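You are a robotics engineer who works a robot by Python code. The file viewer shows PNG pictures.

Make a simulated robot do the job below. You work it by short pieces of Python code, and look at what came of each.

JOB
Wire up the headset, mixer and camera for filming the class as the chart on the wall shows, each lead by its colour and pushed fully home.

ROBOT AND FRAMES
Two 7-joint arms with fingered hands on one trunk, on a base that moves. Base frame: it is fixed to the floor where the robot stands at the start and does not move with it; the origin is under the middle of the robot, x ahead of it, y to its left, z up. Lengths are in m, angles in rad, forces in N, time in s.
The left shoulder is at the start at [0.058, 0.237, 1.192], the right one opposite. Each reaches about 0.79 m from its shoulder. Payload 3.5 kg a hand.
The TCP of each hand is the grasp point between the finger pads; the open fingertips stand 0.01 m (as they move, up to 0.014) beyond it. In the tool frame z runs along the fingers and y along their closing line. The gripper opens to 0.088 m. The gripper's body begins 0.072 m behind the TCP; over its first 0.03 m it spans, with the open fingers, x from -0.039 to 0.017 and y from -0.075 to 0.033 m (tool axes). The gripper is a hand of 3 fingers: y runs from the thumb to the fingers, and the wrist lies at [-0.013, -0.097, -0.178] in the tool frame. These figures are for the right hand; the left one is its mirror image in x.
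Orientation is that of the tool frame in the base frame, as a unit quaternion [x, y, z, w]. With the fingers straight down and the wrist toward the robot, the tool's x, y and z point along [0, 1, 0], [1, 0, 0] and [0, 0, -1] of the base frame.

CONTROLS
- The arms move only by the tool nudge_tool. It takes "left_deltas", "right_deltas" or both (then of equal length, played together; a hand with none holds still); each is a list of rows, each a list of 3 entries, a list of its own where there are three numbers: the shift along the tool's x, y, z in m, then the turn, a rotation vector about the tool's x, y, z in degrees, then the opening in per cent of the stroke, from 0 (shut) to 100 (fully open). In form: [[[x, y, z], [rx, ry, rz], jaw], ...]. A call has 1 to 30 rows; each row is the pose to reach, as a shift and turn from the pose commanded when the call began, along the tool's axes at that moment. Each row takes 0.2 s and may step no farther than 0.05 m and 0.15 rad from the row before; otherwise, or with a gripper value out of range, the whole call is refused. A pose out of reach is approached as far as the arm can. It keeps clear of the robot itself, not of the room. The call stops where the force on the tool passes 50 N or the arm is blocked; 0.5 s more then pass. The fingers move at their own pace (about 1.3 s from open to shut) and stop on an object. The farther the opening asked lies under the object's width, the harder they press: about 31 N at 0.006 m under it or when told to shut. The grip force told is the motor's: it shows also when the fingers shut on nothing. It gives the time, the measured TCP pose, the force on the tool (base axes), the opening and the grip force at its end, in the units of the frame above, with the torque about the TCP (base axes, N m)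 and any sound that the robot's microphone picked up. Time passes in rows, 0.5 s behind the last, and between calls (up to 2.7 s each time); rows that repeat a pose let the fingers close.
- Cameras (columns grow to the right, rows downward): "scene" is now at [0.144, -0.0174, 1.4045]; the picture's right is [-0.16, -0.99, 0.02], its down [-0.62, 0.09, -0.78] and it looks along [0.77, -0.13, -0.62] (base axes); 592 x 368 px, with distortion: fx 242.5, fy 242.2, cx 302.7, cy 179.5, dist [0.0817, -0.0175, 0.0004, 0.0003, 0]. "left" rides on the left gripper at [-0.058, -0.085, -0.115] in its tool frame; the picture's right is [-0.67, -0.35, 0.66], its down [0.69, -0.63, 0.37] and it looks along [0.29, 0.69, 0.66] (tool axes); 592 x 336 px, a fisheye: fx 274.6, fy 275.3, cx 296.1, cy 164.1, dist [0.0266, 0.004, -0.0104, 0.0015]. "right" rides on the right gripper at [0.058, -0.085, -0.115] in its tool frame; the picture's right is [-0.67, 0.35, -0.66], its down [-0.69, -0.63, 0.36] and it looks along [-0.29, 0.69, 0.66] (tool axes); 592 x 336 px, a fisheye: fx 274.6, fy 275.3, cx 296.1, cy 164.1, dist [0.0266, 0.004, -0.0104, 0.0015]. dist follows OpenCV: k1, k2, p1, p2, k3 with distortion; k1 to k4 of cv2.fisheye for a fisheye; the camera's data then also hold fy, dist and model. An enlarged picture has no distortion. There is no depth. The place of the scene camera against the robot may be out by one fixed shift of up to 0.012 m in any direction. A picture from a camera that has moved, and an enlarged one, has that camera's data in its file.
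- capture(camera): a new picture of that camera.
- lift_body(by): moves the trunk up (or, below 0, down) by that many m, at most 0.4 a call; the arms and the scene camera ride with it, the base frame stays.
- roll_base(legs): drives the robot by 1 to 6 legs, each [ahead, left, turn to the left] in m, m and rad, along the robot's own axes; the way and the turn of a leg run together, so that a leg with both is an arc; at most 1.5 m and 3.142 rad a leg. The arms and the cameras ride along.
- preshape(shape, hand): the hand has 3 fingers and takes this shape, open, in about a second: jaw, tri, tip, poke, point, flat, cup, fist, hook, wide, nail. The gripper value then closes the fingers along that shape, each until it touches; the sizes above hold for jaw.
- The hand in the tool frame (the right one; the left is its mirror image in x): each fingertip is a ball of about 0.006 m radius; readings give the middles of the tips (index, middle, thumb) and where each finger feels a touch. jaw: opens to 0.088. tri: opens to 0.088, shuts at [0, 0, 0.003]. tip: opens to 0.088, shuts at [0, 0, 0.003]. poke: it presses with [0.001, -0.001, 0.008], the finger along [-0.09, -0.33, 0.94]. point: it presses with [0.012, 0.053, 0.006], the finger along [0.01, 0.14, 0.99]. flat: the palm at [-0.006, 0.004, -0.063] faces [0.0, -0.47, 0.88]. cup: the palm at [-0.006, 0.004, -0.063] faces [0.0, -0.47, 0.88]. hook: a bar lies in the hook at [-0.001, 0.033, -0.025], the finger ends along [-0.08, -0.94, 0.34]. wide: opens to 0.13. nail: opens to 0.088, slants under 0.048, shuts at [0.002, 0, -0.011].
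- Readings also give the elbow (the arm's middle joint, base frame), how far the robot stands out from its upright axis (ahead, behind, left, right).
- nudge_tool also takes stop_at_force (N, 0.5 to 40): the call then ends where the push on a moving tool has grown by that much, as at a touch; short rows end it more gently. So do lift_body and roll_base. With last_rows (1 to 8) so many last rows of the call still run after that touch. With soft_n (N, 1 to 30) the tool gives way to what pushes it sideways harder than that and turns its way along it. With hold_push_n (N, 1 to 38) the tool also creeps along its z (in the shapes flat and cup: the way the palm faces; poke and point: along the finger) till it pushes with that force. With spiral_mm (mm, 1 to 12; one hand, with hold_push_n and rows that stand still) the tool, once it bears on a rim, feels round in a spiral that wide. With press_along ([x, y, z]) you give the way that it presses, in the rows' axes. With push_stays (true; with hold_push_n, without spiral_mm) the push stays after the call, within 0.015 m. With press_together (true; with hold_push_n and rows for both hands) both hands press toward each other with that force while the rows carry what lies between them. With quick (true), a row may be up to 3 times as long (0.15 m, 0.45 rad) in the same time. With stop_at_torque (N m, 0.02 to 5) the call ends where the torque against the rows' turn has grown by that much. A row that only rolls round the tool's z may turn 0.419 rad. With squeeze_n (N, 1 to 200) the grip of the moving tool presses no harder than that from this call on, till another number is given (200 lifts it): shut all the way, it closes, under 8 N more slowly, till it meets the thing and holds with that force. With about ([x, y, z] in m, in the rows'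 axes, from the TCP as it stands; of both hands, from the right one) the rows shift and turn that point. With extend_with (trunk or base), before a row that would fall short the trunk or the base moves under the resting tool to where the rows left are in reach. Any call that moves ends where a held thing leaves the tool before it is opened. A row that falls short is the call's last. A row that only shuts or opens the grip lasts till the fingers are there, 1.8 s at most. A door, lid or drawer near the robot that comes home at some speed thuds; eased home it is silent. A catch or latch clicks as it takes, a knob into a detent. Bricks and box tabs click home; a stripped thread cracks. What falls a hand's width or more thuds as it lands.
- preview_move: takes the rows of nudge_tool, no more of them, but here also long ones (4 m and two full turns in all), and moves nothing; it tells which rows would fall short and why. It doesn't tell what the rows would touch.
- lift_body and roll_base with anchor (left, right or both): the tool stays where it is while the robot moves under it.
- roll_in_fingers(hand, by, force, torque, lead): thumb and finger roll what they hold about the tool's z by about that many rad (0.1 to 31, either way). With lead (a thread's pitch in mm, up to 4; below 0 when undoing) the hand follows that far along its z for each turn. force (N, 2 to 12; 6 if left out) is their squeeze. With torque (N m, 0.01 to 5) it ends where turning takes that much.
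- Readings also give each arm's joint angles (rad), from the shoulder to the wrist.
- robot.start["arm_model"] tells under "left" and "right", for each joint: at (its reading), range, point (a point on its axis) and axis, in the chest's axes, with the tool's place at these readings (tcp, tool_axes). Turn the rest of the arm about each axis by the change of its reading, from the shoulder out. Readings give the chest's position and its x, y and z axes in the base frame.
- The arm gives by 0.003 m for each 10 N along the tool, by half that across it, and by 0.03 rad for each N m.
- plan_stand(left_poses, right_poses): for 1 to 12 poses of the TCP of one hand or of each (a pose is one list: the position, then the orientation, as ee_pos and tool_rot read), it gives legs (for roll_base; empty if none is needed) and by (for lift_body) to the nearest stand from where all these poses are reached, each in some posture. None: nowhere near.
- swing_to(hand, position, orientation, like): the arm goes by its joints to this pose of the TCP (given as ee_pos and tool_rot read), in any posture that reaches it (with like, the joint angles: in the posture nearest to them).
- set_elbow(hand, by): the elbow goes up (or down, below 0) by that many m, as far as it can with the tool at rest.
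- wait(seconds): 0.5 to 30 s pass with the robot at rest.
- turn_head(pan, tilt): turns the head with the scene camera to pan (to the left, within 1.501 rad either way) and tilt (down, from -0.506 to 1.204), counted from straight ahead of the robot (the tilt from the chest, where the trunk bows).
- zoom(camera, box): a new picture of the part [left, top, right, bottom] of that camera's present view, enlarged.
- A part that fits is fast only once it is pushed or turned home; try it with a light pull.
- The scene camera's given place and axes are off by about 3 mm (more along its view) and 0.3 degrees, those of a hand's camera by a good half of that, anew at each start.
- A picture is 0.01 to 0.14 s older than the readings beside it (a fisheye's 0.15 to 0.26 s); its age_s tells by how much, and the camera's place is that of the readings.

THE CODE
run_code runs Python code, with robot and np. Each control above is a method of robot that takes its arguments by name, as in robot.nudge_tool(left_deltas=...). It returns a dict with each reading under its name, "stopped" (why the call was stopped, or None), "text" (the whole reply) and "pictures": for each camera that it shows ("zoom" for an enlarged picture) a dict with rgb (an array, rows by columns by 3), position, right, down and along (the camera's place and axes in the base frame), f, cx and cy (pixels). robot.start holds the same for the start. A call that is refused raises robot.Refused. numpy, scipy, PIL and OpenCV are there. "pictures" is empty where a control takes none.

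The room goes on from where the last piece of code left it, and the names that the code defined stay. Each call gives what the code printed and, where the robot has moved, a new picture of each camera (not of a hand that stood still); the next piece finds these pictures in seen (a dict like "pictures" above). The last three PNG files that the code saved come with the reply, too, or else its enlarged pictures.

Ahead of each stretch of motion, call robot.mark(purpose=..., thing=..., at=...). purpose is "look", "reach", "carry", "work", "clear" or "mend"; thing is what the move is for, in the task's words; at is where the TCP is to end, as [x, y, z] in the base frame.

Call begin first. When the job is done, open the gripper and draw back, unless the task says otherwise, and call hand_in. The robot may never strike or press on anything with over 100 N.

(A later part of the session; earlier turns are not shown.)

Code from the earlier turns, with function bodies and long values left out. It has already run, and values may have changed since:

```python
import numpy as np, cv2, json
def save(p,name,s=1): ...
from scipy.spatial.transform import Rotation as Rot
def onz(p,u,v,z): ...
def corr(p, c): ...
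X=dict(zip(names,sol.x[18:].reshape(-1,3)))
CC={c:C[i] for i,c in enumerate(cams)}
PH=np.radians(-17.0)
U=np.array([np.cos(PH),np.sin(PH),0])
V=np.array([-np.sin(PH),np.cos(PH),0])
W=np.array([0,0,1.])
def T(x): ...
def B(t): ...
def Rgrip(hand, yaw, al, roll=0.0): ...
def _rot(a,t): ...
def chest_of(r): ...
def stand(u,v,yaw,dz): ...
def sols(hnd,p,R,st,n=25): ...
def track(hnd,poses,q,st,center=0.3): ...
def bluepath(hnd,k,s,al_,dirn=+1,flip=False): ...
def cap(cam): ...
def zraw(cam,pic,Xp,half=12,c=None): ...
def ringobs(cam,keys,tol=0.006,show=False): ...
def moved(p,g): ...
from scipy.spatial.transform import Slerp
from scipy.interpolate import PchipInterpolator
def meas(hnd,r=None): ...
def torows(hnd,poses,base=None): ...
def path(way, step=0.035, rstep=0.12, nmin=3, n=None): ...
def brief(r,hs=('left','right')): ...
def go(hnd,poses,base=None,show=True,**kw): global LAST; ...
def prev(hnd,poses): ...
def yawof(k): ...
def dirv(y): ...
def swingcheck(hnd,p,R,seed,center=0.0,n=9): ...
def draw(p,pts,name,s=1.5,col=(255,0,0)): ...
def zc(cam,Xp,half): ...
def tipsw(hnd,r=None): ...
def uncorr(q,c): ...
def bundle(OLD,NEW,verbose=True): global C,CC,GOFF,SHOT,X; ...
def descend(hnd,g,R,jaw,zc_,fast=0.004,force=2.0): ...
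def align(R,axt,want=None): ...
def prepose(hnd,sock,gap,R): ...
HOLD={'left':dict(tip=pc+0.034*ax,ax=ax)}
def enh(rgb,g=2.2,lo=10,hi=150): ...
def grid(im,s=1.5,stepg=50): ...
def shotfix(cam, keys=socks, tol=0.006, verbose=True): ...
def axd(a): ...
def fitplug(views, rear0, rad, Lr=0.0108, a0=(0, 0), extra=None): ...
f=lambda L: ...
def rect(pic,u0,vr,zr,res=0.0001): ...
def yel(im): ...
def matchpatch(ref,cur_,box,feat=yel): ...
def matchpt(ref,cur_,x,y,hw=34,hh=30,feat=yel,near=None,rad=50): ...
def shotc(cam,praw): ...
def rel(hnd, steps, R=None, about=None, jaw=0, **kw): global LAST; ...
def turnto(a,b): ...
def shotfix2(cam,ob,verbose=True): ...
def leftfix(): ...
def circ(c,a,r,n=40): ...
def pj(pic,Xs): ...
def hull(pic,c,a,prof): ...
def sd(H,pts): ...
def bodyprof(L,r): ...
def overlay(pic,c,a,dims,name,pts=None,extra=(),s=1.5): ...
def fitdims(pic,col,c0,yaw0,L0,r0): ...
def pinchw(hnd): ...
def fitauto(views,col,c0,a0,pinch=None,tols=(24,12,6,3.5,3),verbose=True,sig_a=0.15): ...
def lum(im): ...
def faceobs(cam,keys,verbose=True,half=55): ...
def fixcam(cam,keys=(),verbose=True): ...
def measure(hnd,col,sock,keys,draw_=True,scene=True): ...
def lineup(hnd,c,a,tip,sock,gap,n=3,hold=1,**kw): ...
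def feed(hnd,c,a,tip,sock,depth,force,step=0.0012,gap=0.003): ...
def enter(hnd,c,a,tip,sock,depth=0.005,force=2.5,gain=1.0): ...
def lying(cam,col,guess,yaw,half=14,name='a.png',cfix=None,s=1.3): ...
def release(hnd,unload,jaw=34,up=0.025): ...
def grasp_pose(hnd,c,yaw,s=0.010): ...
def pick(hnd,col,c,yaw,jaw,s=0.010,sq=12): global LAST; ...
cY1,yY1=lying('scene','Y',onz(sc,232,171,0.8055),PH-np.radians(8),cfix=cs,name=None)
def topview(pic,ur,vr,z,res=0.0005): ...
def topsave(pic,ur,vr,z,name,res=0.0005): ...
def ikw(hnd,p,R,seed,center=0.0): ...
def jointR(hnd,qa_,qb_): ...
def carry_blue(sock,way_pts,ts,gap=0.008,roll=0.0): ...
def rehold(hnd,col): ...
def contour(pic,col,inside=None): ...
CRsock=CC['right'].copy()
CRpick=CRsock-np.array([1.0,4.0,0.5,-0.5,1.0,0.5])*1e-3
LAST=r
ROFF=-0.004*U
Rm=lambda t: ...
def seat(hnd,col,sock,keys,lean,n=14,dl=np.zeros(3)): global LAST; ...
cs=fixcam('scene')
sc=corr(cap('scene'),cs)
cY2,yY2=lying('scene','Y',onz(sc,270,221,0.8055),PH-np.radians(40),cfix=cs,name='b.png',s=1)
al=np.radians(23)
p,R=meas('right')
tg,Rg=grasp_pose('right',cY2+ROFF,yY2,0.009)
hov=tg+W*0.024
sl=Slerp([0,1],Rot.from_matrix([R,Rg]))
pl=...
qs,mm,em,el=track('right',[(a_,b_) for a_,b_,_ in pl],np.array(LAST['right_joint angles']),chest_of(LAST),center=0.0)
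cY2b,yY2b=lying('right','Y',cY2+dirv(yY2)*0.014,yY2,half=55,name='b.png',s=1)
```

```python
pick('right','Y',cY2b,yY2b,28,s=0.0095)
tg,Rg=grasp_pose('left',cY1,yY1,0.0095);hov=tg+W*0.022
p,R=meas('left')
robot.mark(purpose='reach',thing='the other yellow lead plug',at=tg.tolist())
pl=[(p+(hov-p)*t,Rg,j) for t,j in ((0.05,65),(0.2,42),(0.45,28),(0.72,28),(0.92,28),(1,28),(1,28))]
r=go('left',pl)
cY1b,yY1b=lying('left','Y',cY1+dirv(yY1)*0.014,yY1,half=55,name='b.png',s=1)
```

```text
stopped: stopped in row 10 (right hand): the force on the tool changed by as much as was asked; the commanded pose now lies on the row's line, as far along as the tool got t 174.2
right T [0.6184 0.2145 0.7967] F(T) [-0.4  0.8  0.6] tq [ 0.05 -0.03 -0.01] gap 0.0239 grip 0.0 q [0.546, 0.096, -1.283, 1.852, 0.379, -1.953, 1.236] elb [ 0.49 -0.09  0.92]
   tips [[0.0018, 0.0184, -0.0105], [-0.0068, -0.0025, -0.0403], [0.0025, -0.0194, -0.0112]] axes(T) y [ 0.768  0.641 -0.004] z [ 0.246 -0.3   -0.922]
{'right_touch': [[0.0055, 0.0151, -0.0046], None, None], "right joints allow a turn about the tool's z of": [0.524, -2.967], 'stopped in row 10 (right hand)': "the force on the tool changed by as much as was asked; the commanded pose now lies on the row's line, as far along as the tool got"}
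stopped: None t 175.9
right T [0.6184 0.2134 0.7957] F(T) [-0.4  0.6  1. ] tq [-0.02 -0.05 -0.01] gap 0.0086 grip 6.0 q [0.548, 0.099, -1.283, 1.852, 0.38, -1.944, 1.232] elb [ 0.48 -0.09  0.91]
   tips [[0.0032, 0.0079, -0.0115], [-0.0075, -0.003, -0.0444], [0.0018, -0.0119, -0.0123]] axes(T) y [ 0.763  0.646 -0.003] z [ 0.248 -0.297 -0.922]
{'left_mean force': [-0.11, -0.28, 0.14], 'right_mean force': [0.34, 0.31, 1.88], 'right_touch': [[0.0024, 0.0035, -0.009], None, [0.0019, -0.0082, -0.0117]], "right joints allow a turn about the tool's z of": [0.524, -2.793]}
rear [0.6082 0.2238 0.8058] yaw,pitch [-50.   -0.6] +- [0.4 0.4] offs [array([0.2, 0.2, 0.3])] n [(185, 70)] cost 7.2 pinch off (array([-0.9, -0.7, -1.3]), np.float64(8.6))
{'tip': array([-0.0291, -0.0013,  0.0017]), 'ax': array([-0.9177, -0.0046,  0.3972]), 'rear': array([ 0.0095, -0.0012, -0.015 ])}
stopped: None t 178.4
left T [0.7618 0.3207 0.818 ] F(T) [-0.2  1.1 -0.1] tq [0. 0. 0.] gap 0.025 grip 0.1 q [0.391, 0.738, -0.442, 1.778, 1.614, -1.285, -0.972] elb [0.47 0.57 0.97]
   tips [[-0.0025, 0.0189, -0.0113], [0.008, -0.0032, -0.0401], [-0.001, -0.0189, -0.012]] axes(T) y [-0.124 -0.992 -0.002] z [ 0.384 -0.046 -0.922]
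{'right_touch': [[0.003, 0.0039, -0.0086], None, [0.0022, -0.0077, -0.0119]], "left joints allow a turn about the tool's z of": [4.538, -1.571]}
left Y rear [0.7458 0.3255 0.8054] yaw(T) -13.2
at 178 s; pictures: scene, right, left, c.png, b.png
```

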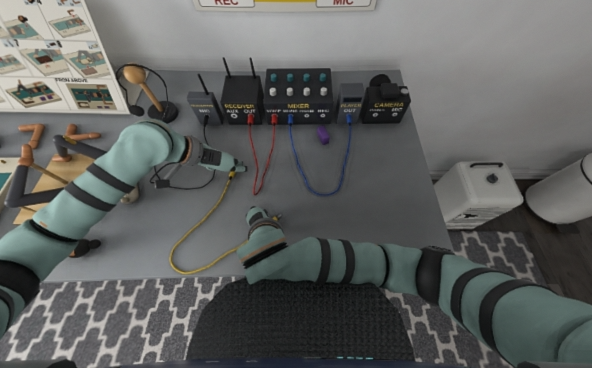

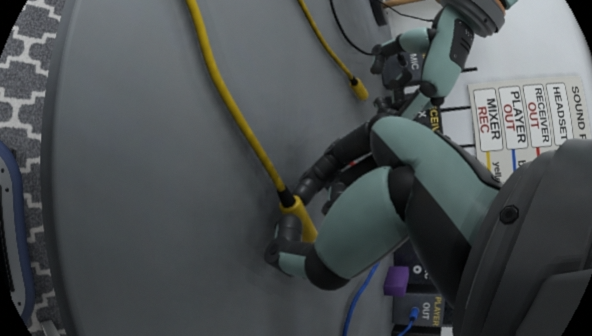

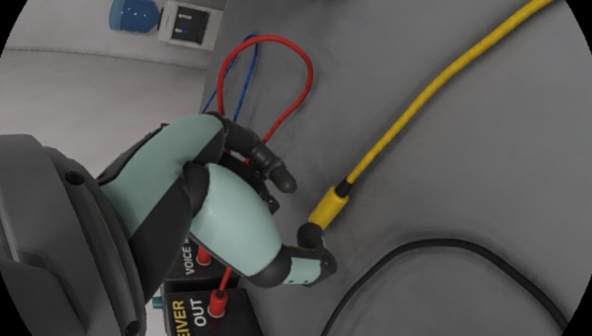

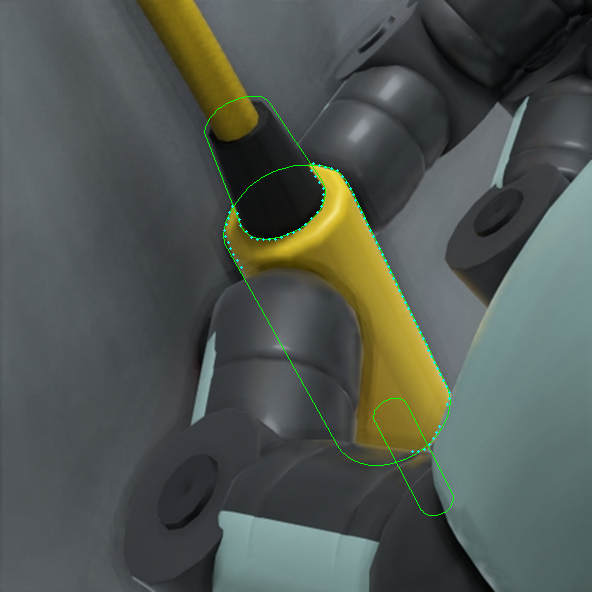

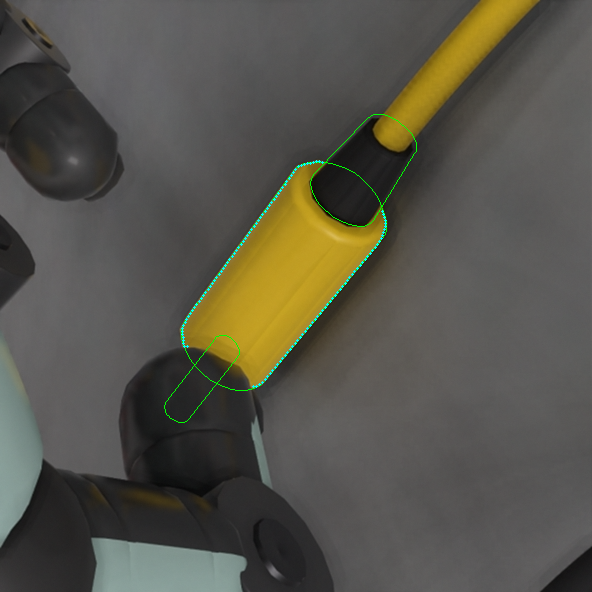

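```python
pick('left','Y',cY1b,yY1b,28,s=0.0115)
def bothpaths(wl,wr,n):
    # same timing for both hands: waypoints at equal parameter values
    s=np.array([w[0] for w in wl]);w_=np.ones(n);w_[0]=0.3;w_[1]=0.6;w_[2]=0.85;w_[-1]=0.3;w_[-2]=0.7
    t=np.minimum(np.cumsum(w_)/w_.sum()*s[-1],s[-1]);out=[]
    for way in (wl,wr):
        fp=PchipInterpolator(s,np.array([w[1] for w in way]));sl=Slerp(s,Rot.from_matrix([w[2] for w in way]))
        out.append([(fp(x),sl(x).as_matrix(),0) for x in t])
    return out
pL,RL=meas('left');pR,RR=meas('right')
RLs=align(Rgrip('left',PH,al),HOLD['left']['ax']);RRs=align(Rgrip('right',PH,al),HOLD['right']['ax'])
sL=Slerp([0,1],Rot.from_matrix([RL,RLs]));sR=Slerp([0,1],Rot.from_matrix([RR,RRs]))
mL=lambda t:sL(t).as_matrix();mR=lambda t:sR(t).as_matrix()
wl=[(0,pL,RL),(0.05,pL+W*0.012,RL),(0.25,B([0.745,0.32,0.875]),mL(0.2)),(0.5,B([0.725,0.275,0.935]),mL(0.5)),(0.78,B([0.725,0.17,0.945]),mL(1)),(1,B([0.745,0.09,0.93]),mL(1))]
wr=[(0,pR,RR),(0.05,pR+W*0.012,RR),(0.25,B([0.63,0.175,0.865]),mR(0.25)),(0.5,B([0.66,0.085,0.925]),mR(0.6)),(0.78,B([0.70,-0.03,0.94]),mR(0.95)),(1,B([0.735,-0.115,0.925]),mR(1))]
plL,plR=bothpaths(wl,wr,20)
print(robot.preview_move(left_deltas=torows('left',plL),right_deltas=torows('right',plR))['text'])
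print(max(np.linalg.norm(a_[0]-b_[0]) for pl_ in (plL,plR) for a_,b_ in zip(pl_,pl_[1:])))
```

```text
stopped: stopped in row 10 (left hand): the force on the tool changed by as much as was asked; the commanded pose now lies on the row's line, as far along as the tool got t 180.9
left T [0.7617 0.3231 0.7986] F(T) [0.1 0.9 1.3] tq [-0.02 -0.02 -0.01] gap 0.0246 grip 0.1 q [0.403, 0.717, -0.457, 1.681, 1.702, -1.306, -1.155] elb [0.47 0.56 0.97]
   tips [[-0.0019, 0.0179, -0.0098], [0.008, -0.0032, -0.0401], [-0.001, -0.0189, -0.012]] axes(T) y [-0.228 -0.974  0.001] z [ 0.383 -0.091 -0.919]
{'left_touch': [[-0.0056, 0.0157, -0.004], None, None], 'right_touch': [[0.0032, 0.0046, -0.011], None, [0.0015, -0.0078, -0.0127]], "left joints allow a turn about the tool's z of": [4.538, -1.745], 'stopped in row 10 (left hand)': "the force on the tool changed by as much as was asked; the commanded pose now lies on the row's line, as far along as the tool got"}
stopped: None t 183.2
left T [0.7619 0.3236 0.7969] F(T) [ 1.4 -0.3  3. ] tq [-0.03  0.02  0.  ] gap 0.0085 grip 12.6 q [0.403, 0.717, -0.457, 1.676, 1.703, -1.306, -1.161] elb [0.47 0.56 0.97]
   tips [[-0.0025, 0.0084, -0.0112], [0.0075, -0.0023, -0.0492], [-0.0027, -0.012, -0.0136]] axes(T) y [-0.228 -0.974  0.001] z [ 0.383 -0.091 -0.919]
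{'left_mean force': [-0.09, 0.23, 2.68], 'left_touch': [[-0.0026, 0.0043, -0.0082], None, [-0.0031, -0.0081, -0.0117]], 'right_mean force': [0.25, 0.13, 0.76], 'right_touch': [[0.003, 0.0037, -0.0089], None, [0.0019, -0.008, -0.0115]], "left joints allow a turn about the tool's z of": [4.538, -1.745]}
rear [0.7446 0.3304 0.8051] yaw,pitch [-13.2  -0.4] +- [0.3 0.3] offs [array([0. , 0.2, 0. ])] n [(244, 70)] cost 4.5 pinch off (array([-0.2, -0.8, -0.1]), np.float64(11.8))
{'tip': array([ 0.0249, -0.0027,  0.002 ]), 'ax': array([ 0.9165, -0.0004,  0.4   ]), 'rear': array([-0.0136, -0.0027, -0.0148])}
every row is in reach
left fingertips at the last pose, as now bent (base frame): [[0.729, -0.138, 0.938], [0.726, -0.126, 0.977], [0.734, -0.118, 0.94]]
right fingertips at the last pose, as now bent (base frame): [[0.665, -0.315, 0.935], [0.657, -0.323, 0.973], [0.66, -0.335, 0.937]]
0.02710932009931642
at 183 s; pictures: scene, left, c.png
```

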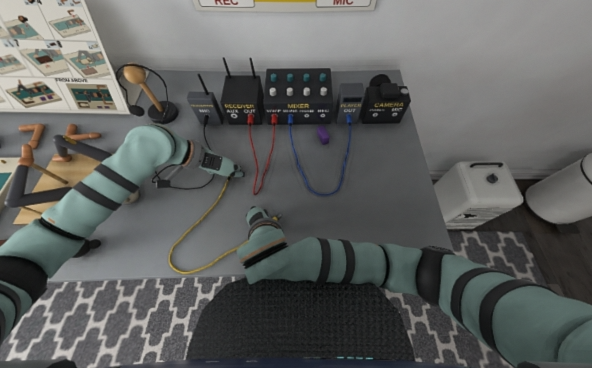

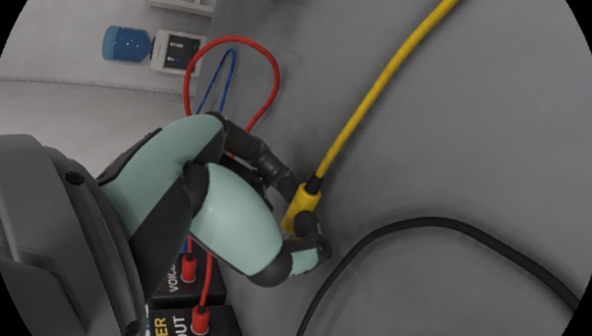

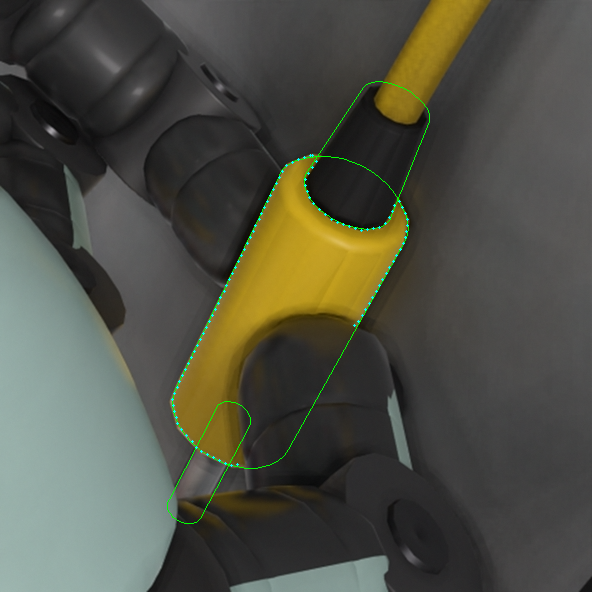

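```python
wl=[(0,pL,RL),(0.05,pL+W*0.012,RL),(0.25,B([0.74,0.322,0.865]),mL(0.2)),(0.5,B([0.72,0.275,0.90]),mL(0.5)),(0.78,B([0.72,0.17,0.905]),mL(1)),(1,B([0.75,0.088,0.895]),mL(1))]
wr=[(0,pR,RR),(0.05,pR+W*0.012,RR),(0.25,B([0.63,0.17,0.855]),mR(0.25)),(0.5,B([0.655,0.08,0.885]),mR(0.6)),(0.78,B([0.695,-0.04,0.895]),mR(0.95)),(1,B([0.745,-0.12,0.885]),mR(1))]
plL,plR=bothpaths(wl,wr,20)
print(robot.preview_move(left_deltas=torows('left',plL),right_deltas=torows('right',plR))['text'])
robot.mark(purpose='carry',thing='the yellow lead to the mixer REC and camera MIC sockets',at=(X['REC']-0.04*U).tolist())
r=robot.nudge_tool(left_deltas=torows('left',plL),right_deltas=torows('right',plR),squeeze_n=14);LAST=r;brief(r)
rehold('left','Y');rehold('right','Y')
zs=corr(robot.zoom(camera='scene',box=[230,100,450,270])['pictures']['zoom'],cs);save(zs,'a.png',1.5)
```

```text
every row is in reach
left fingertips at the last pose, as now bent (base frame): [[0.733, -0.141, 0.903], [0.73, -0.13, 0.942], [0.738, -0.122, 0.905]]
right fingertips at the last pose, as now bent (base frame): [[0.674, -0.322, 0.895], [0.665, -0.33, 0.933], [0.668, -0.343, 0.897]]
stopped: None t 188.4
left T [0.7492 0.0869 0.8939] F(T) [ 0.4 -0.5 -0.4] tq [-0.01 -0.    0.  ] gap 0.0059 grip 6.9 q [0.756, 0.325, -0.773, 1.838, 1.114, -1.443, -0.141] elb [0.56 0.43 0.96]
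   tips [[-0.0035, 0.0073, -0.0095], [0.0075, -0.0023, -0.0492], [-0.003, -0.0116, -0.0107]] axes(T) y [-0.009 -1.     0.002] z [ 0.398 -0.006 -0.917]
right T [ 0.7469 -0.1189  0.8856] F(T) [-0.6 -0.7  0.4] tq [-0.01 -0.02  0.01] gap 0.0058 grip 6.1 q [0.775, 1.408, -1.052, 1.962, 1.943, -0.634, -1.098] elb [ 0.47 -0.38  1.16]
   tips [[0.0031, 0.0061, -0.0113], [-0.0074, -0.0019, -0.0493], [0.0006, -0.0119, -0.0104]] axes(T) y [-0.001  1.    -0.003] z [ 0.394 -0.002 -0.919]
{'left_touch': [[-0.003, 0.0035, -0.0099], None, [-0.0032, -0.0072, -0.0096]], 'right_touch': [[0.0034, 0.0031, -0.0097], None, [0.0017, -0.0082, -0.01]], "left joints allow a turn about the tool's z of": [4.189, -1.222], "right joints allow a turn about the tool's z of": [0.349, -4.363]}
rear [0.732  0.0896 0.9   ] yaw,pitch [2.4 6.7] +- [0.4 0.4] offs [array([-0. ,  0.3, -0.1])] n [(240, 62)] cost 4.2 pinch off (array([ 0. , -1.3,  0.4]), np.float64(10.6))
{'tip': array([ 0.0268, -0.0047, -0.0003]), 'ax': array([ 0.9561, -0.0511,  0.2885]), 'rear': array([-0.0134, -0.0026, -0.0124])}
rear [ 0.7326 -0.1213  0.8906] yaw,pitch [4.2 8.8] +- [0.3 0.4] offs [array([ 0. ,  0.2, -0.4])] n [(188, 60)] cost 7.1 pinch off (array([-0.2, -0.8,  1.8]), np.float64(8.4))
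{'tip': array([-0.0295,  0.0006,  0.0002]), 'ax': array([-0.9663,  0.0702,  0.2478]), 'rear': array([ 0.0111, -0.0024, -0.0102])}
at 188 s; pictures: scene, right, left, a.png
```

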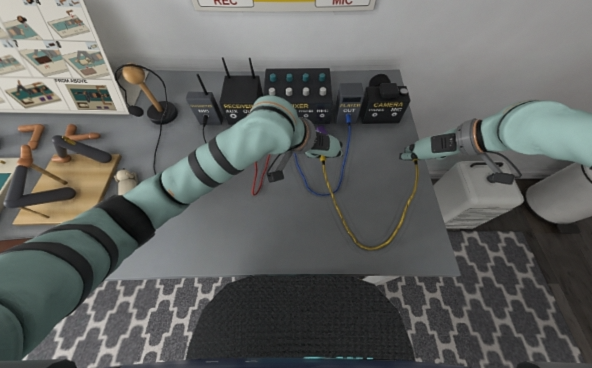

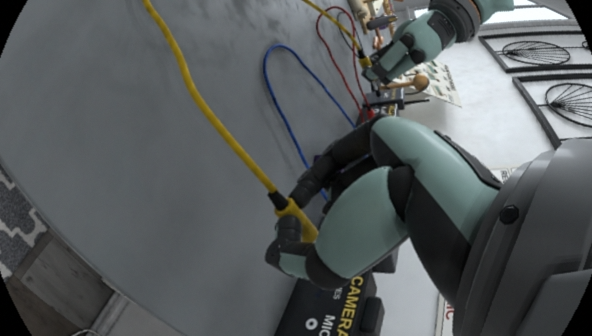

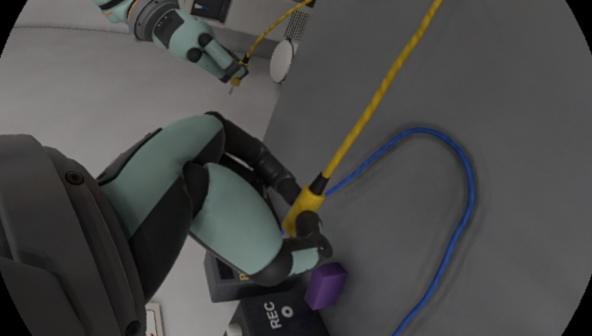

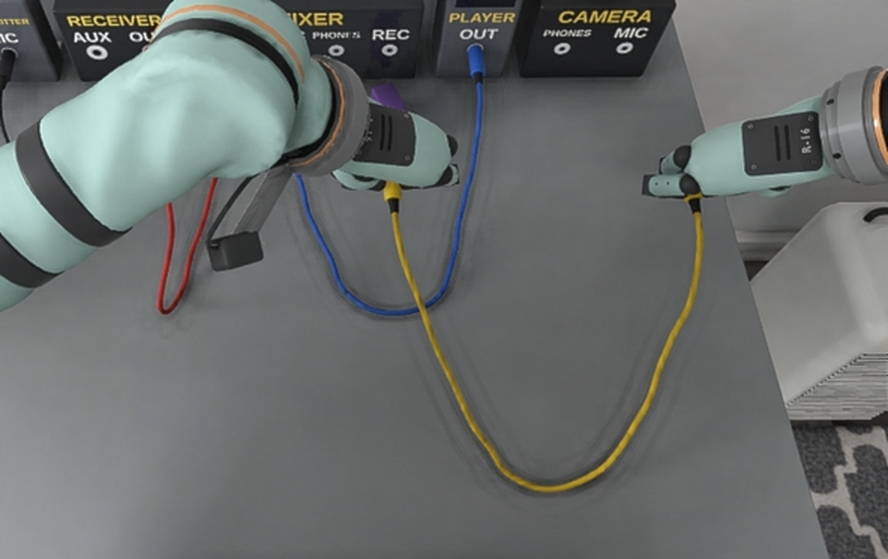

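```python
pL,RL=meas('left');pR,RR=meas('right')
ppL,RpL=prepose('left','REC',0.006,RL);ppL=ppL+W*0.006
ppR,RpR=prepose('right','camMIC',0.008,RR);ppR=ppR+ROFF+W*0.001
sL=Slerp([0,1],Rot.from_matrix([RL,RpL]));sR=Slerp([0,1],Rot.from_matrix([RR,RpR]))
wl=[(0,pL,RL),(0.45,B([0.82,0.079,0.872]),sL(0.7).as_matrix()),(0.8,ppL-U*0.02+W*0.009,RpL),(1,ppL,RpL)]
wr=[(0,pR,RR),(0.45,B([0.815,-0.124,0.858]),sR(0.7).as_matrix()),(0.8,ppR-U*0.02+W*0.004,RpR),(1,ppR,RpR)]
plL,plR=bothpaths(wl,wr,12);plL+=[plL[-1]]*2;plR+=[plR[-1]]*2
print(T(ppL),T(ppR));print(robot.preview_move(left_deltas=torows('left',plL),right_deltas=torows('right',plR))['text'])
r=robot.nudge_tool(left_deltas=torows('left',plL),right_deltas=torows('right',plR));LAST=r;brief(r)
c,a,tip=measure('left','Y','REC',['REC','PHONES'])
save(zc('scene',B([0.87,0.075,0.82]),22),'c.png',1.3)
```

```text
[0.8945 0.0747 0.8375] [ 0.8857 -0.1237  0.8334]
every row is in reach
left fingertips at the last pose, as now bent (base frame): [[0.87, -0.193, 0.847], [0.871, -0.184, 0.887], [0.876, -0.175, 0.848]]
right fingertips at the last pose, as now bent (base frame): [[0.807, -0.369, 0.845], [0.804, -0.376, 0.884], [0.802, -0.387, 0.845]]
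stopped: None t 191.3
left T [0.8956 0.0762 0.8372] F(T) [-0.4 -0.3 -0.3] tq [ 0.02 -0.    0.01] gap 0.0055 grip 6.1 q [1.086, 0.106, -0.644, 0.822, 1.431, -1.159, -0.869] elb [0.62 0.34 1.03]
   tips [[-0.0035, 0.0073, -0.0095], [0.0075, -0.0023, -0.0492], [-0.003, -0.0116, -0.0107]] axes(T) y [-0.043 -0.999  0.004] z [ 0.291 -0.017 -0.957]
right T [ 0.8853 -0.1222  0.834 ] F(T) [-0.2  0.2 -0.1] tq [ 0.04 -0.02 -0.01] gap 0.0048 grip 6.1 q [0.988, 0.913, -1.037, 1.11, 2.239, -1.059, -1.248] elb [ 0.58 -0.28  1.09]
   tips [[0.0032, 0.0065, -0.011], [-0.0066, -0.0006, -0.0496], [0.0018, -0.0119, -0.0112]] axes(T) y [ 0.069  0.998 -0.004] z [ 0.25  -0.021 -0.968]
{'left_mean force': [0.16, 0.05, -0.07], 'left_touch': [[-0.002, 0.004, -0.0089], None, [-0.0033, -0.0077, -0.0101]], 'right_mean force': [0.12, -0.09, -0.19], 'right_touch': [[0.003, 0.0036, -0.009], None, [0.0025, -0.0084, -0.0086]], "left joints allow a turn about the tool's z of": [0.349, -1.396], "right joints allow a turn about the tool's z of": [0.524, -1.047]}
left face ties 27 median shift (v,z) mm [ 1.8 -1.4] [0.1 0.2]
left rings 2 fix [-1.8 -0.5  1.9  0.1  0.7  1. ] cost 2.4
rear [0.8783 0.0793 0.8437] yaw,pitch [-1.   3.7] +- [0.4 0.4] offs [array([ 0. ,  0.1, -0.1])] n [(235, 58)] cost 3.2 pinch off (array([-0.1, -0.8,  1. ]), np.float64(12.1))
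scene rings 1 fix [-0.  -0.2 -0.1  0.5 -0.  -0.1] cost 0.1
rear [0.8785 0.079  0.8433] yaw,pitch [-0.5  4.1] +- [0.2 0.3] offs [array([0.1, 0. , 0. ]), array([-0.1,  0. , -0.1])] n [(234, 58), (113, 36)] cost 11.0 pinch off (array([-0.1, -0.6,  1.3]), np.float64(12.0))
tip->socket mm (u,v,z) [ 5.8 -0.5 -6.8]
at 191 s; pictures: scene, right, left, a.png, b.png, c.png
```

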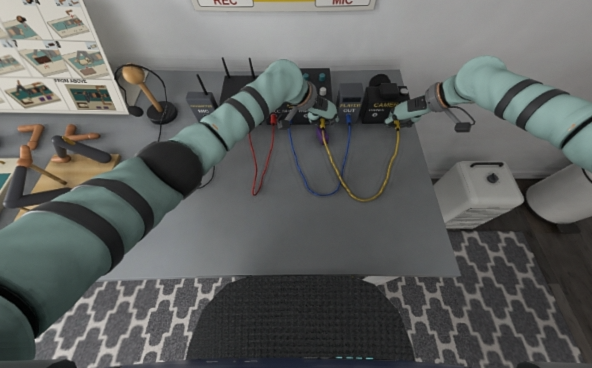

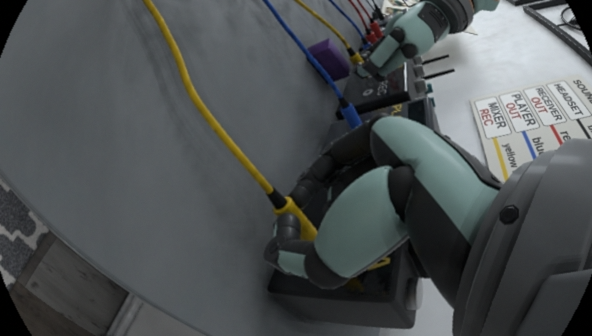

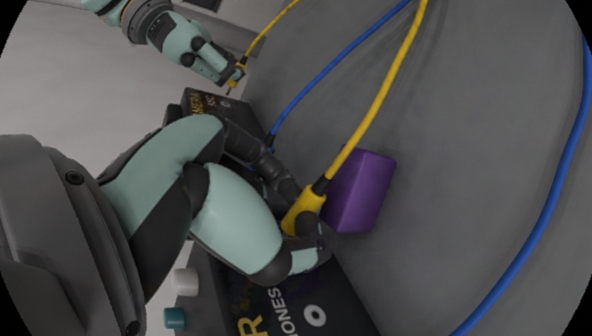

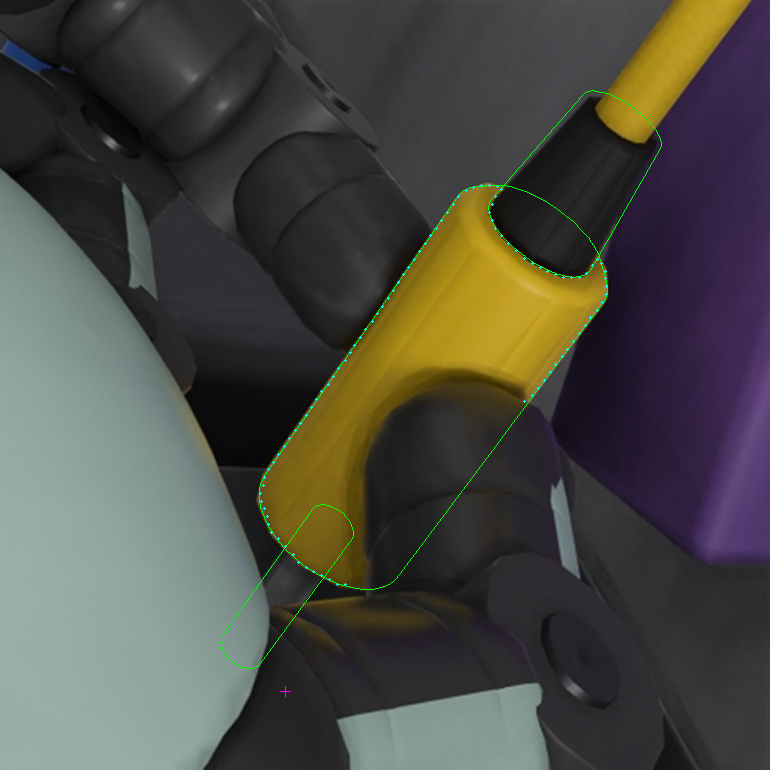

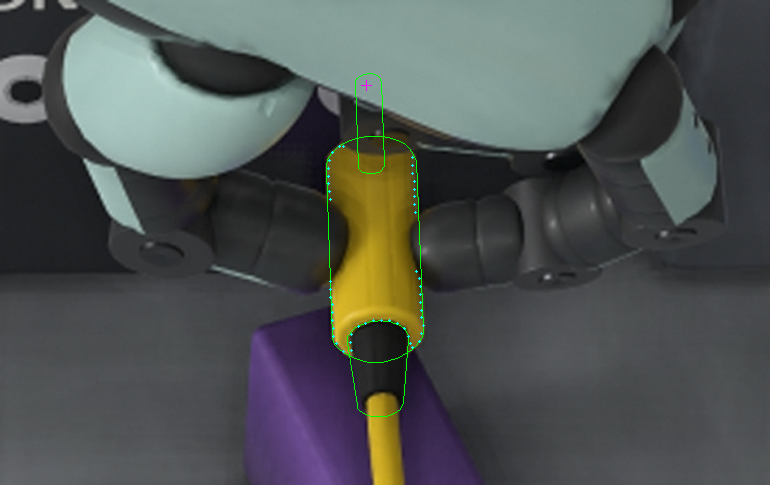

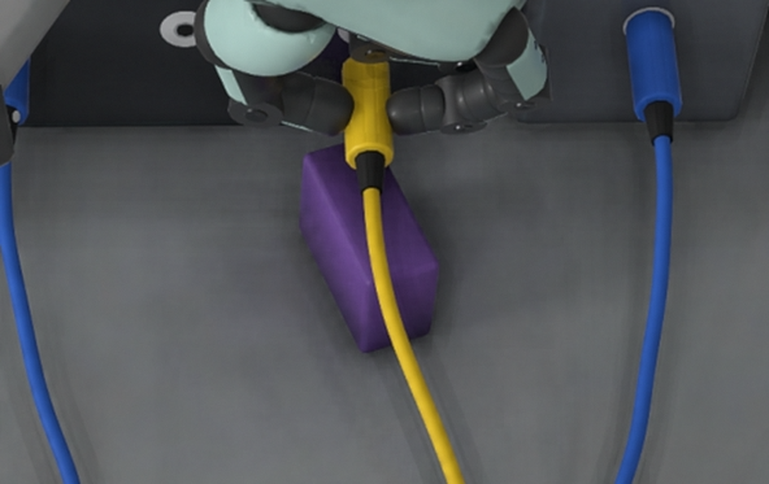

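```python
robot.mark(purpose='work',thing='the yellow lead plug into the mixer REC socket',at=(meas('left')[0]+0.02*U-0.005*W).tolist())
def enter2(hnd,c,a,tip,sock,depth=0.005,force=3):
    p,R=meas(hnd);w_=turnto(a,U);d_=X[sock]-tip;du=d_@U;dl=d_-du*U;s0=max(0,du-0.002)
    steps=[(dl*0.45+0.3*s0*U,w_*0.6),(dl*0.85+0.7*s0*U,w_),(dl+s0*U,w_)];s=s0
    while s<du+depth-1e-4:
        s+=0.0014;steps.append((dl+s*U,w_))
    return rel(hnd,steps,about=tip-p,stop_at_force=force)
r=enter2('left',c,a,tip-W*0.0003,'REC')
c,a,tip=measure('left','Y','REC',['REC','PHONES'])
save(zc('scene',B([0.87,0.075,0.82]),22),'c.png',1.3)
```

```text
stopped: stopped in row 8 (left hand): the force on the tool changed by as much as was asked; the commanded pose now lies on the row's line, as far along as the tool got t 193.8
left T [0.9054 0.0747 0.8335] F(T) [ 0.2  1.4 -0.4] tq [0.02 0.01 0.04] gap 0.0051 grip 11.1 q [1.204, 0.024, -0.585, 0.524, 1.525, -1.168, -1.004] elb [0.63 0.31 1.06]
   tips [[-0.0054, 0.0065, -0.0102], [0.0075, -0.0023, -0.0492], [-0.0034, -0.0126, -0.0112]] axes(T) y [-0.033 -0.999  0.004] z [ 0.22  -0.011 -0.975]
{'left_touch': [[-0.0047, 0.0026, -0.0101], None, [-0.0034, -0.0074, -0.0079]], 'right_touch': [[0.003, 0.0024, -0.0088], None, [0.0019, -0.0082, -0.0094]], "left joints allow a turn about the tool's z of": [0.0, -1.745], 'stopped in row 8 (left hand)': "the force on the tool changed by as much as was asked; the commanded pose now lies on the row's line, as far along as the tool got"}
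left face ties 23 median shift (v,z) mm [ 2.1 -0.8] [0.1 0.2]
left rings 3 fix [-1.4 -1.   1.9  0.4  2.   2.4] cost 3.3
rear [0.8873 0.076  0.841 ] yaw,pitch [ 2.8 -2.5] +- [0.4 0.4] offs [array([-0. , -0.1, -0.1])] n [(245, 58)] cost 3.1 pinch off (array([0. , 0.8, 0.9]), np.float64(12.3))
scene rings 2 fix [ 0.1 -0.3  0.2  0.6 -0.   0.1] cost 0.1
rear [0.8874 0.0759 0.8408] yaw,pitch [ 3.1 -2.3] +- [0.2 0.3] offs [array([ 0. , -0.2, -0. ]), array([-0. ,  0.1, -0.1])] n [(245, 58), (127, 39)] cost 8.3 pinch off (array([0. , 0.8, 1.1]), np.float64(12.2))
tip->socket mm (u,v,z) [-3.1 -0.   0.4]
at 194 s; pictures: scene, left, a.png, b.png, c.png
```

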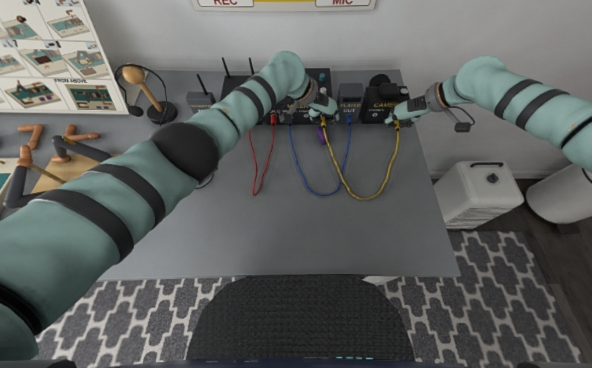

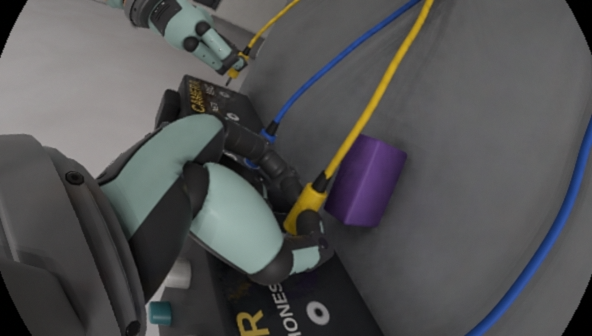

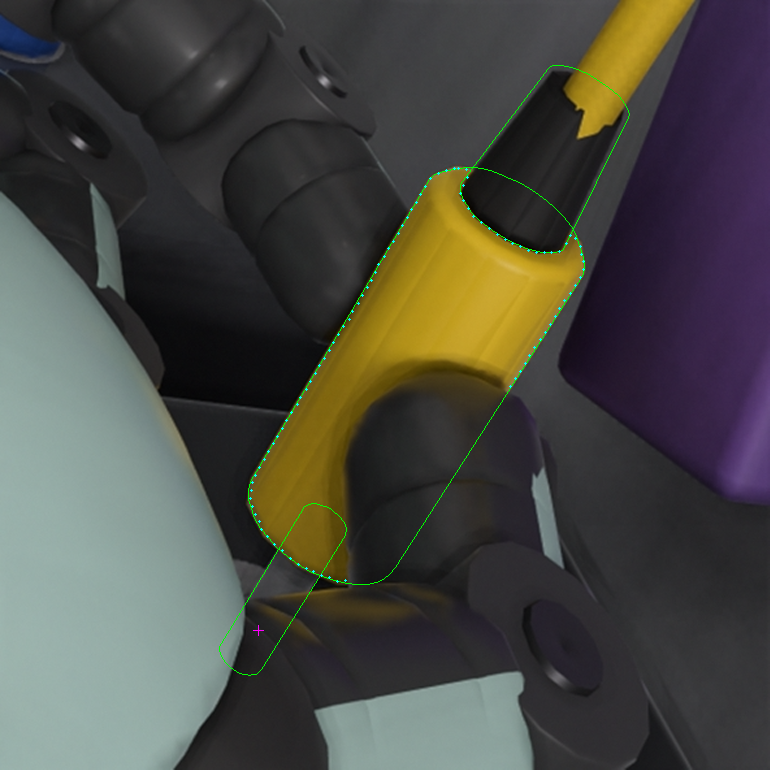

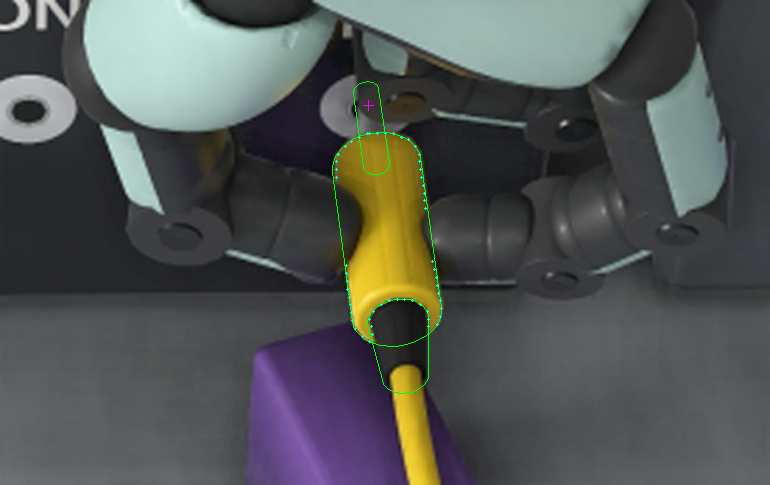

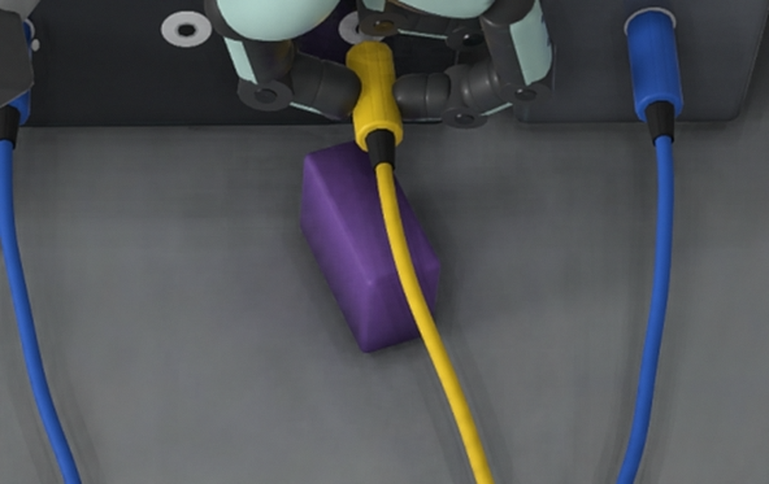

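```python
print(HOLD)
print(CC)
c,a,tip=measure('left','Y','REC',['REC','PHONES'])
```

```text
{'left': {'tip': array([ 0.0245, -0.0042, -0.0003]), 'ax': array([ 0.9623, -0.0866,  0.2577]), 'rear': array([-0.0161, -0.0006, -0.0111])}, 'right': {'tip': array([-0.0295,  0.0006,  0.0002]), 'ax': array([-0.9663,  0.0702,  0.2478]), 'rear': array([ 0.0111, -0.0024, -0.0102])}}
{'scene': array([ 0.0057,  0.0017,  0.0102,  0.0023, -0.004 ,  0.0006]), 'left': array([-0.0005,  0.0027, -0.0015, -0.0009,  0.0022, -0.0012]), 'right': array([-0.001 , -0.0008, -0.0002,  0.0002, -0.0009,  0.0008])}
left face ties 23 median shift (v,z) mm [ 2.1 -0.8] [0.1 0.2]
left rings 3 fix [-1.4 -1.   1.9  0.4  2.   2.4] cost 3.3
rear [0.8873 0.0759 0.841 ] yaw,pitch [ 2.8 -2.5] +- [0.4 0.4] offs [array([-0. , -0.1, -0.1])] n [(244, 58)] cost 3.1 pinch off (array([0. , 0.8, 0.9]), np.float64(12.3))
scene rings 2 fix [ 0.1 -0.3  0.2  0.6 -0.   0. ] cost 0.1
rear [0.8874 0.0759 0.8408] yaw,pitch [ 3.  -2.3] +- [0.2 0.3] offs [array([ 0. , -0.2, -0. ]), array([-0. ,  0.1, -0.1])] n [(244, 58), (127, 39)] cost 8.3 pinch off (array([0. , 0.8, 1.1]), np.float64(12.2))
tip->socket mm (u,v,z) [-3.1 -0.   0.4]
at 194 s; pictures: a.png, b.png
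```

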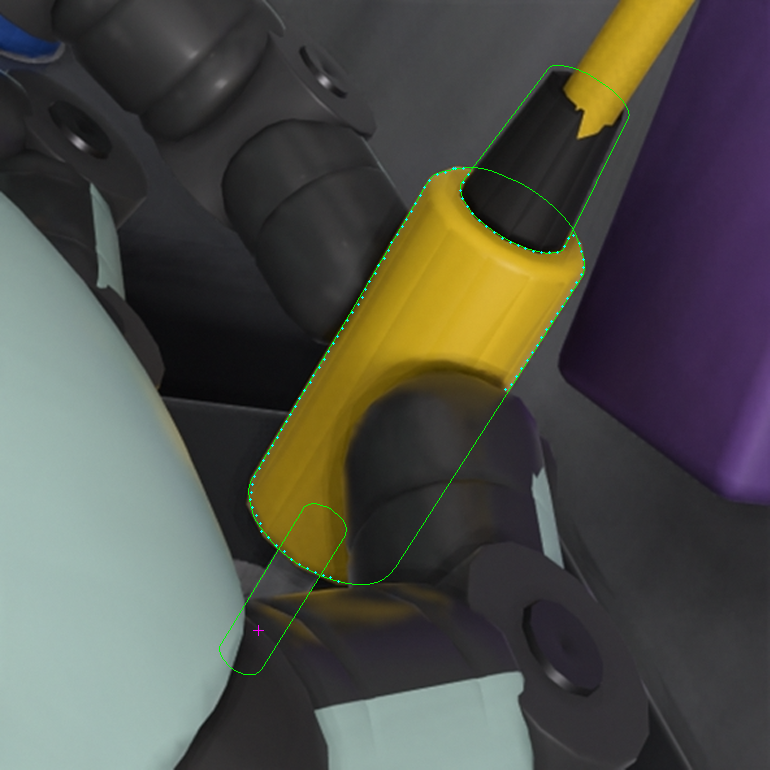

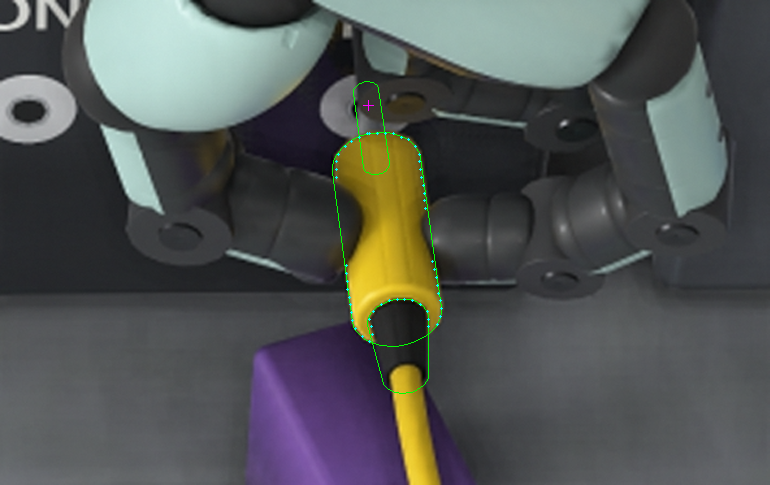

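```python
p,R=meas('left')
robot.mark(purpose='work',thing='yellow lead, plug into MIXER REC',at=(p+0.011*U).tolist())
c,a,tip=seat('left','Y','REC',['REC','PHONES'],12,n=15,dl=0.0018*V-0.0008*W)
print(LAST['text'][-600:])
```

```text
stopped: None t 197.2
left T [0.9169 0.0766 0.8335] F(T) [-9.2 -1.8 -1.9] tq [-0.01 -0.06 -0.01] gap 0.0045 grip 21.7 q [1.086, 0.089, -0.646, 0.768, 1.354, -1.0, -1.012] elb [0.62 0.33 1.03]
   tips [[-0.0029, 0.0066, -0.0102], [0.0075, -0.0023, -0.0492], [-0.005, -0.0112, -0.011]] axes(T) y [-0.043 -0.999  0.004] z [ 0.418 -0.021 -0.908]
{'left_touch': [[-0.0015, 0.0039, -0.0082], None, [-0.0041, -0.0086, -0.0079]], 'right_touch': [[0.003, 0.0032, -0.0089], None, [0.002, -0.0081, -0.0078]], "left joints allow a turn about the tool's z of": [0.175, -1.222], 'heard': 'snap'}
snap
stopped: None t 198.9
left T [0.9189 0.075  0.8333] F(T) [-17.4  -0.1  -1.1] tq [ 0.05 -0.09 -0.06] gap 0.0035 grip 31.0 q [1.098, 0.08, -0.639, 0.737, 1.367, -0.997, -1.037] elb [0.62 0.33 1.04]
   tips [[-0.0029, 0.0066, -0.0102], [0.0075, -0.0023, -0.0492], [-0.005, -0.0112, -0.011]] axes(T) y [-0.046 -0.999  0.005] z [ 0.418 -0.024 -0.908]
{'left_mean force': [-15.38, 4.58, -1.71], 'left_touch': [[-0.0011, 0.004, -0.0073], None, [-0.0041, -0.0079, -0.0076]], 'right_mean force': [-0.09, 0.03, -0.09], 'right_touch': [[0.0032, 0.0038, -0.009], None, [0.0017, -0.0073, -0.0078]], "left joints allow a turn about the tool's z of": [0.175, -1.222]}
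left face ties 22 median shift (v,z) mm [ 2.3 -0.6] [0.1 0.1]
left rings 3 fix [-1.4 -1.1  1.9  0.5  1.3  1.7] cost 2.9
rear [0.8974 0.0773 0.8394] yaw,pitch [ 0.8 -0.7] +- [0.3 0.3] offs [array([-0.,  0.,  0.])] n [(236, 70)] cost 3.6 pinch off (array([ 0. , -0.3, -0.2]), np.float64(16.1))
scene rings 2 fix [ 0.1 -0.3  0.2  0.5  0.1  0.1] cost 0.1
rear [0.8976 0.0771 0.8393] yaw,pitch [ 0.9 -0.6] +- [0.3 0.3] offs [array([-0.,  0., -0.]), array([ 0., -0.,  0.])] n [(236, 69), (89, 38)] cost 8.4 pinch off (array([ 0. , -0.1, -0.1]), np.float64(15.9))
tip->socket mm (u,v,z) [-13.4   0.3   0.6]
, [-0.0066, -0.0006, -0.0496], [0.0018, -0.0119, -0.0112]]
right_touch: [[0.0032, 0.0038, -0.009], -, [0.0017, -0.0073, -0.0078]]
right_joint angles: [0.99, 0.906, -1.037, 1.098, 2.241, -1.063, -1.251]
right_elbow: [0.469, -0.4343, 1.0893]
left joints allow a turn about the tool's z of: [0.175, -1.222]
trunk travel left (down, up): [-0.263, 0.191]
robot x, y, heading: [0.3337, 0.0449, -0.306]
stands out: [0.622, 0.256, 0.305, 0.488]
chest position: [0.3344, 0.0455, 1.194]
chest axes: [[0.9492, -0.2988, -0.0989], [0.3004, 0.9538, 0.0012], [0.094, -0.0308, 0.9951]]
head pan, tilt: [0.002, 0.969]
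at 199 s; pictures: scene, left, a.png, b.png
```

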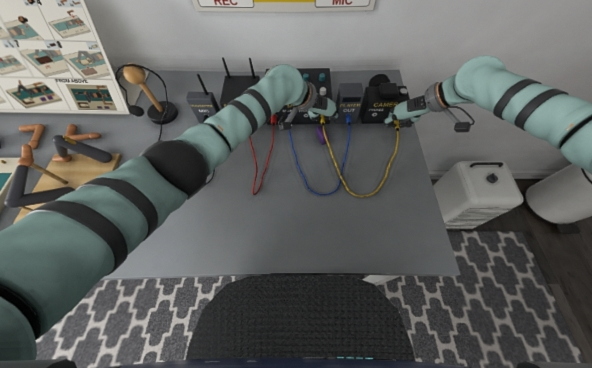

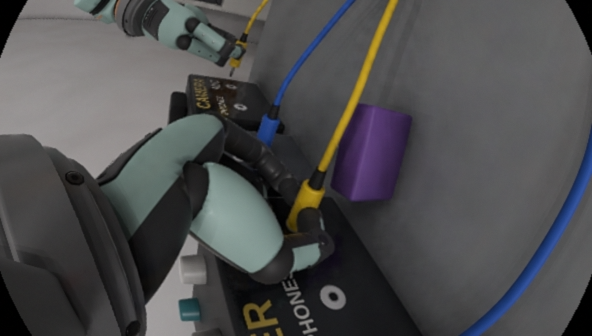

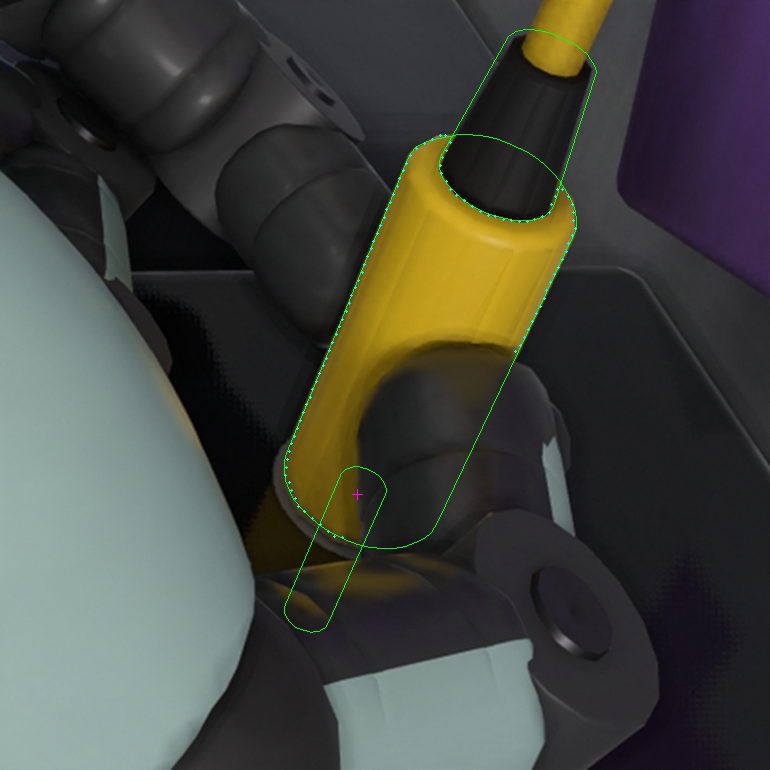

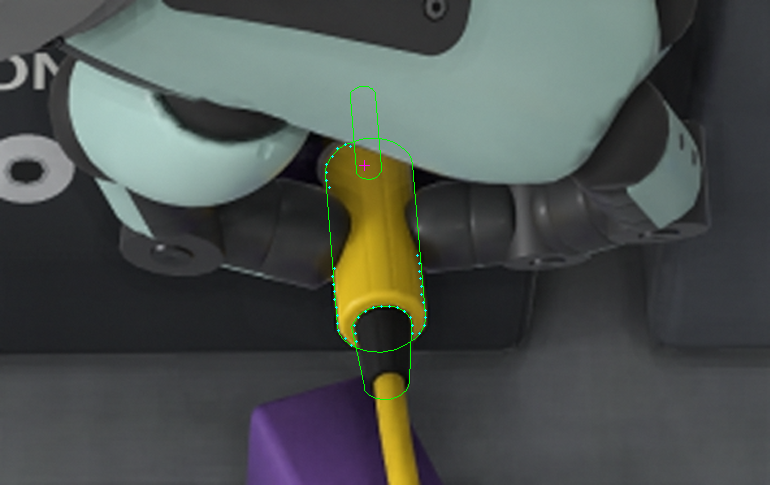

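```python
CC['right']=CRsock.copy()
HOLD['right']['rear']=HOLD['right']['rear']-meas('right')[1].T@ROFF
print(T(X['camMIC']),T(X['camPH']),T(meas('right')[0]))
c,a,tip=measure('right','Y','camMIC',['camMIC','camPH'])
```

```text
[ 0.9263 -0.1251  0.8395] [ 0.9263 -0.0711  0.8396] [ 0.8847 -0.1224  0.8347]
right rings 0 fix [0. 0. 0. 0. 0. 0.] cost 0.0
rear [ 0.8744 -0.1249  0.8402] yaw,pitch [-1.9  2.2] +- [0.4 0.4] offs [array([ 0. , -0.1, -0.1])] n [(184, 61)] cost 7.9 pinch off (array([-0. ,  1.3,  1.8]), np.float64(5.8))
scene rings 2 fix [ 0.1 -0.3  0.2  0.5  0.   0.1] cost 0.1
rear [ 0.8742 -0.1249  0.8399] yaw,pitch [-2.7  3. ] +- [0.2 0.3] offs [array([0.2, 0.1, 0. ]), array([-0.2, -0.2, -0.1])] n [(171, 60), (87, 37)] cost 12.7 pinch off (array([-0. ,  1.4,  2. ]), np.float64(5.9))
tip->socket mm (u,v,z) [10.1  1.8 -2.6]
at 199 s; pictures: a.png, b.png
```

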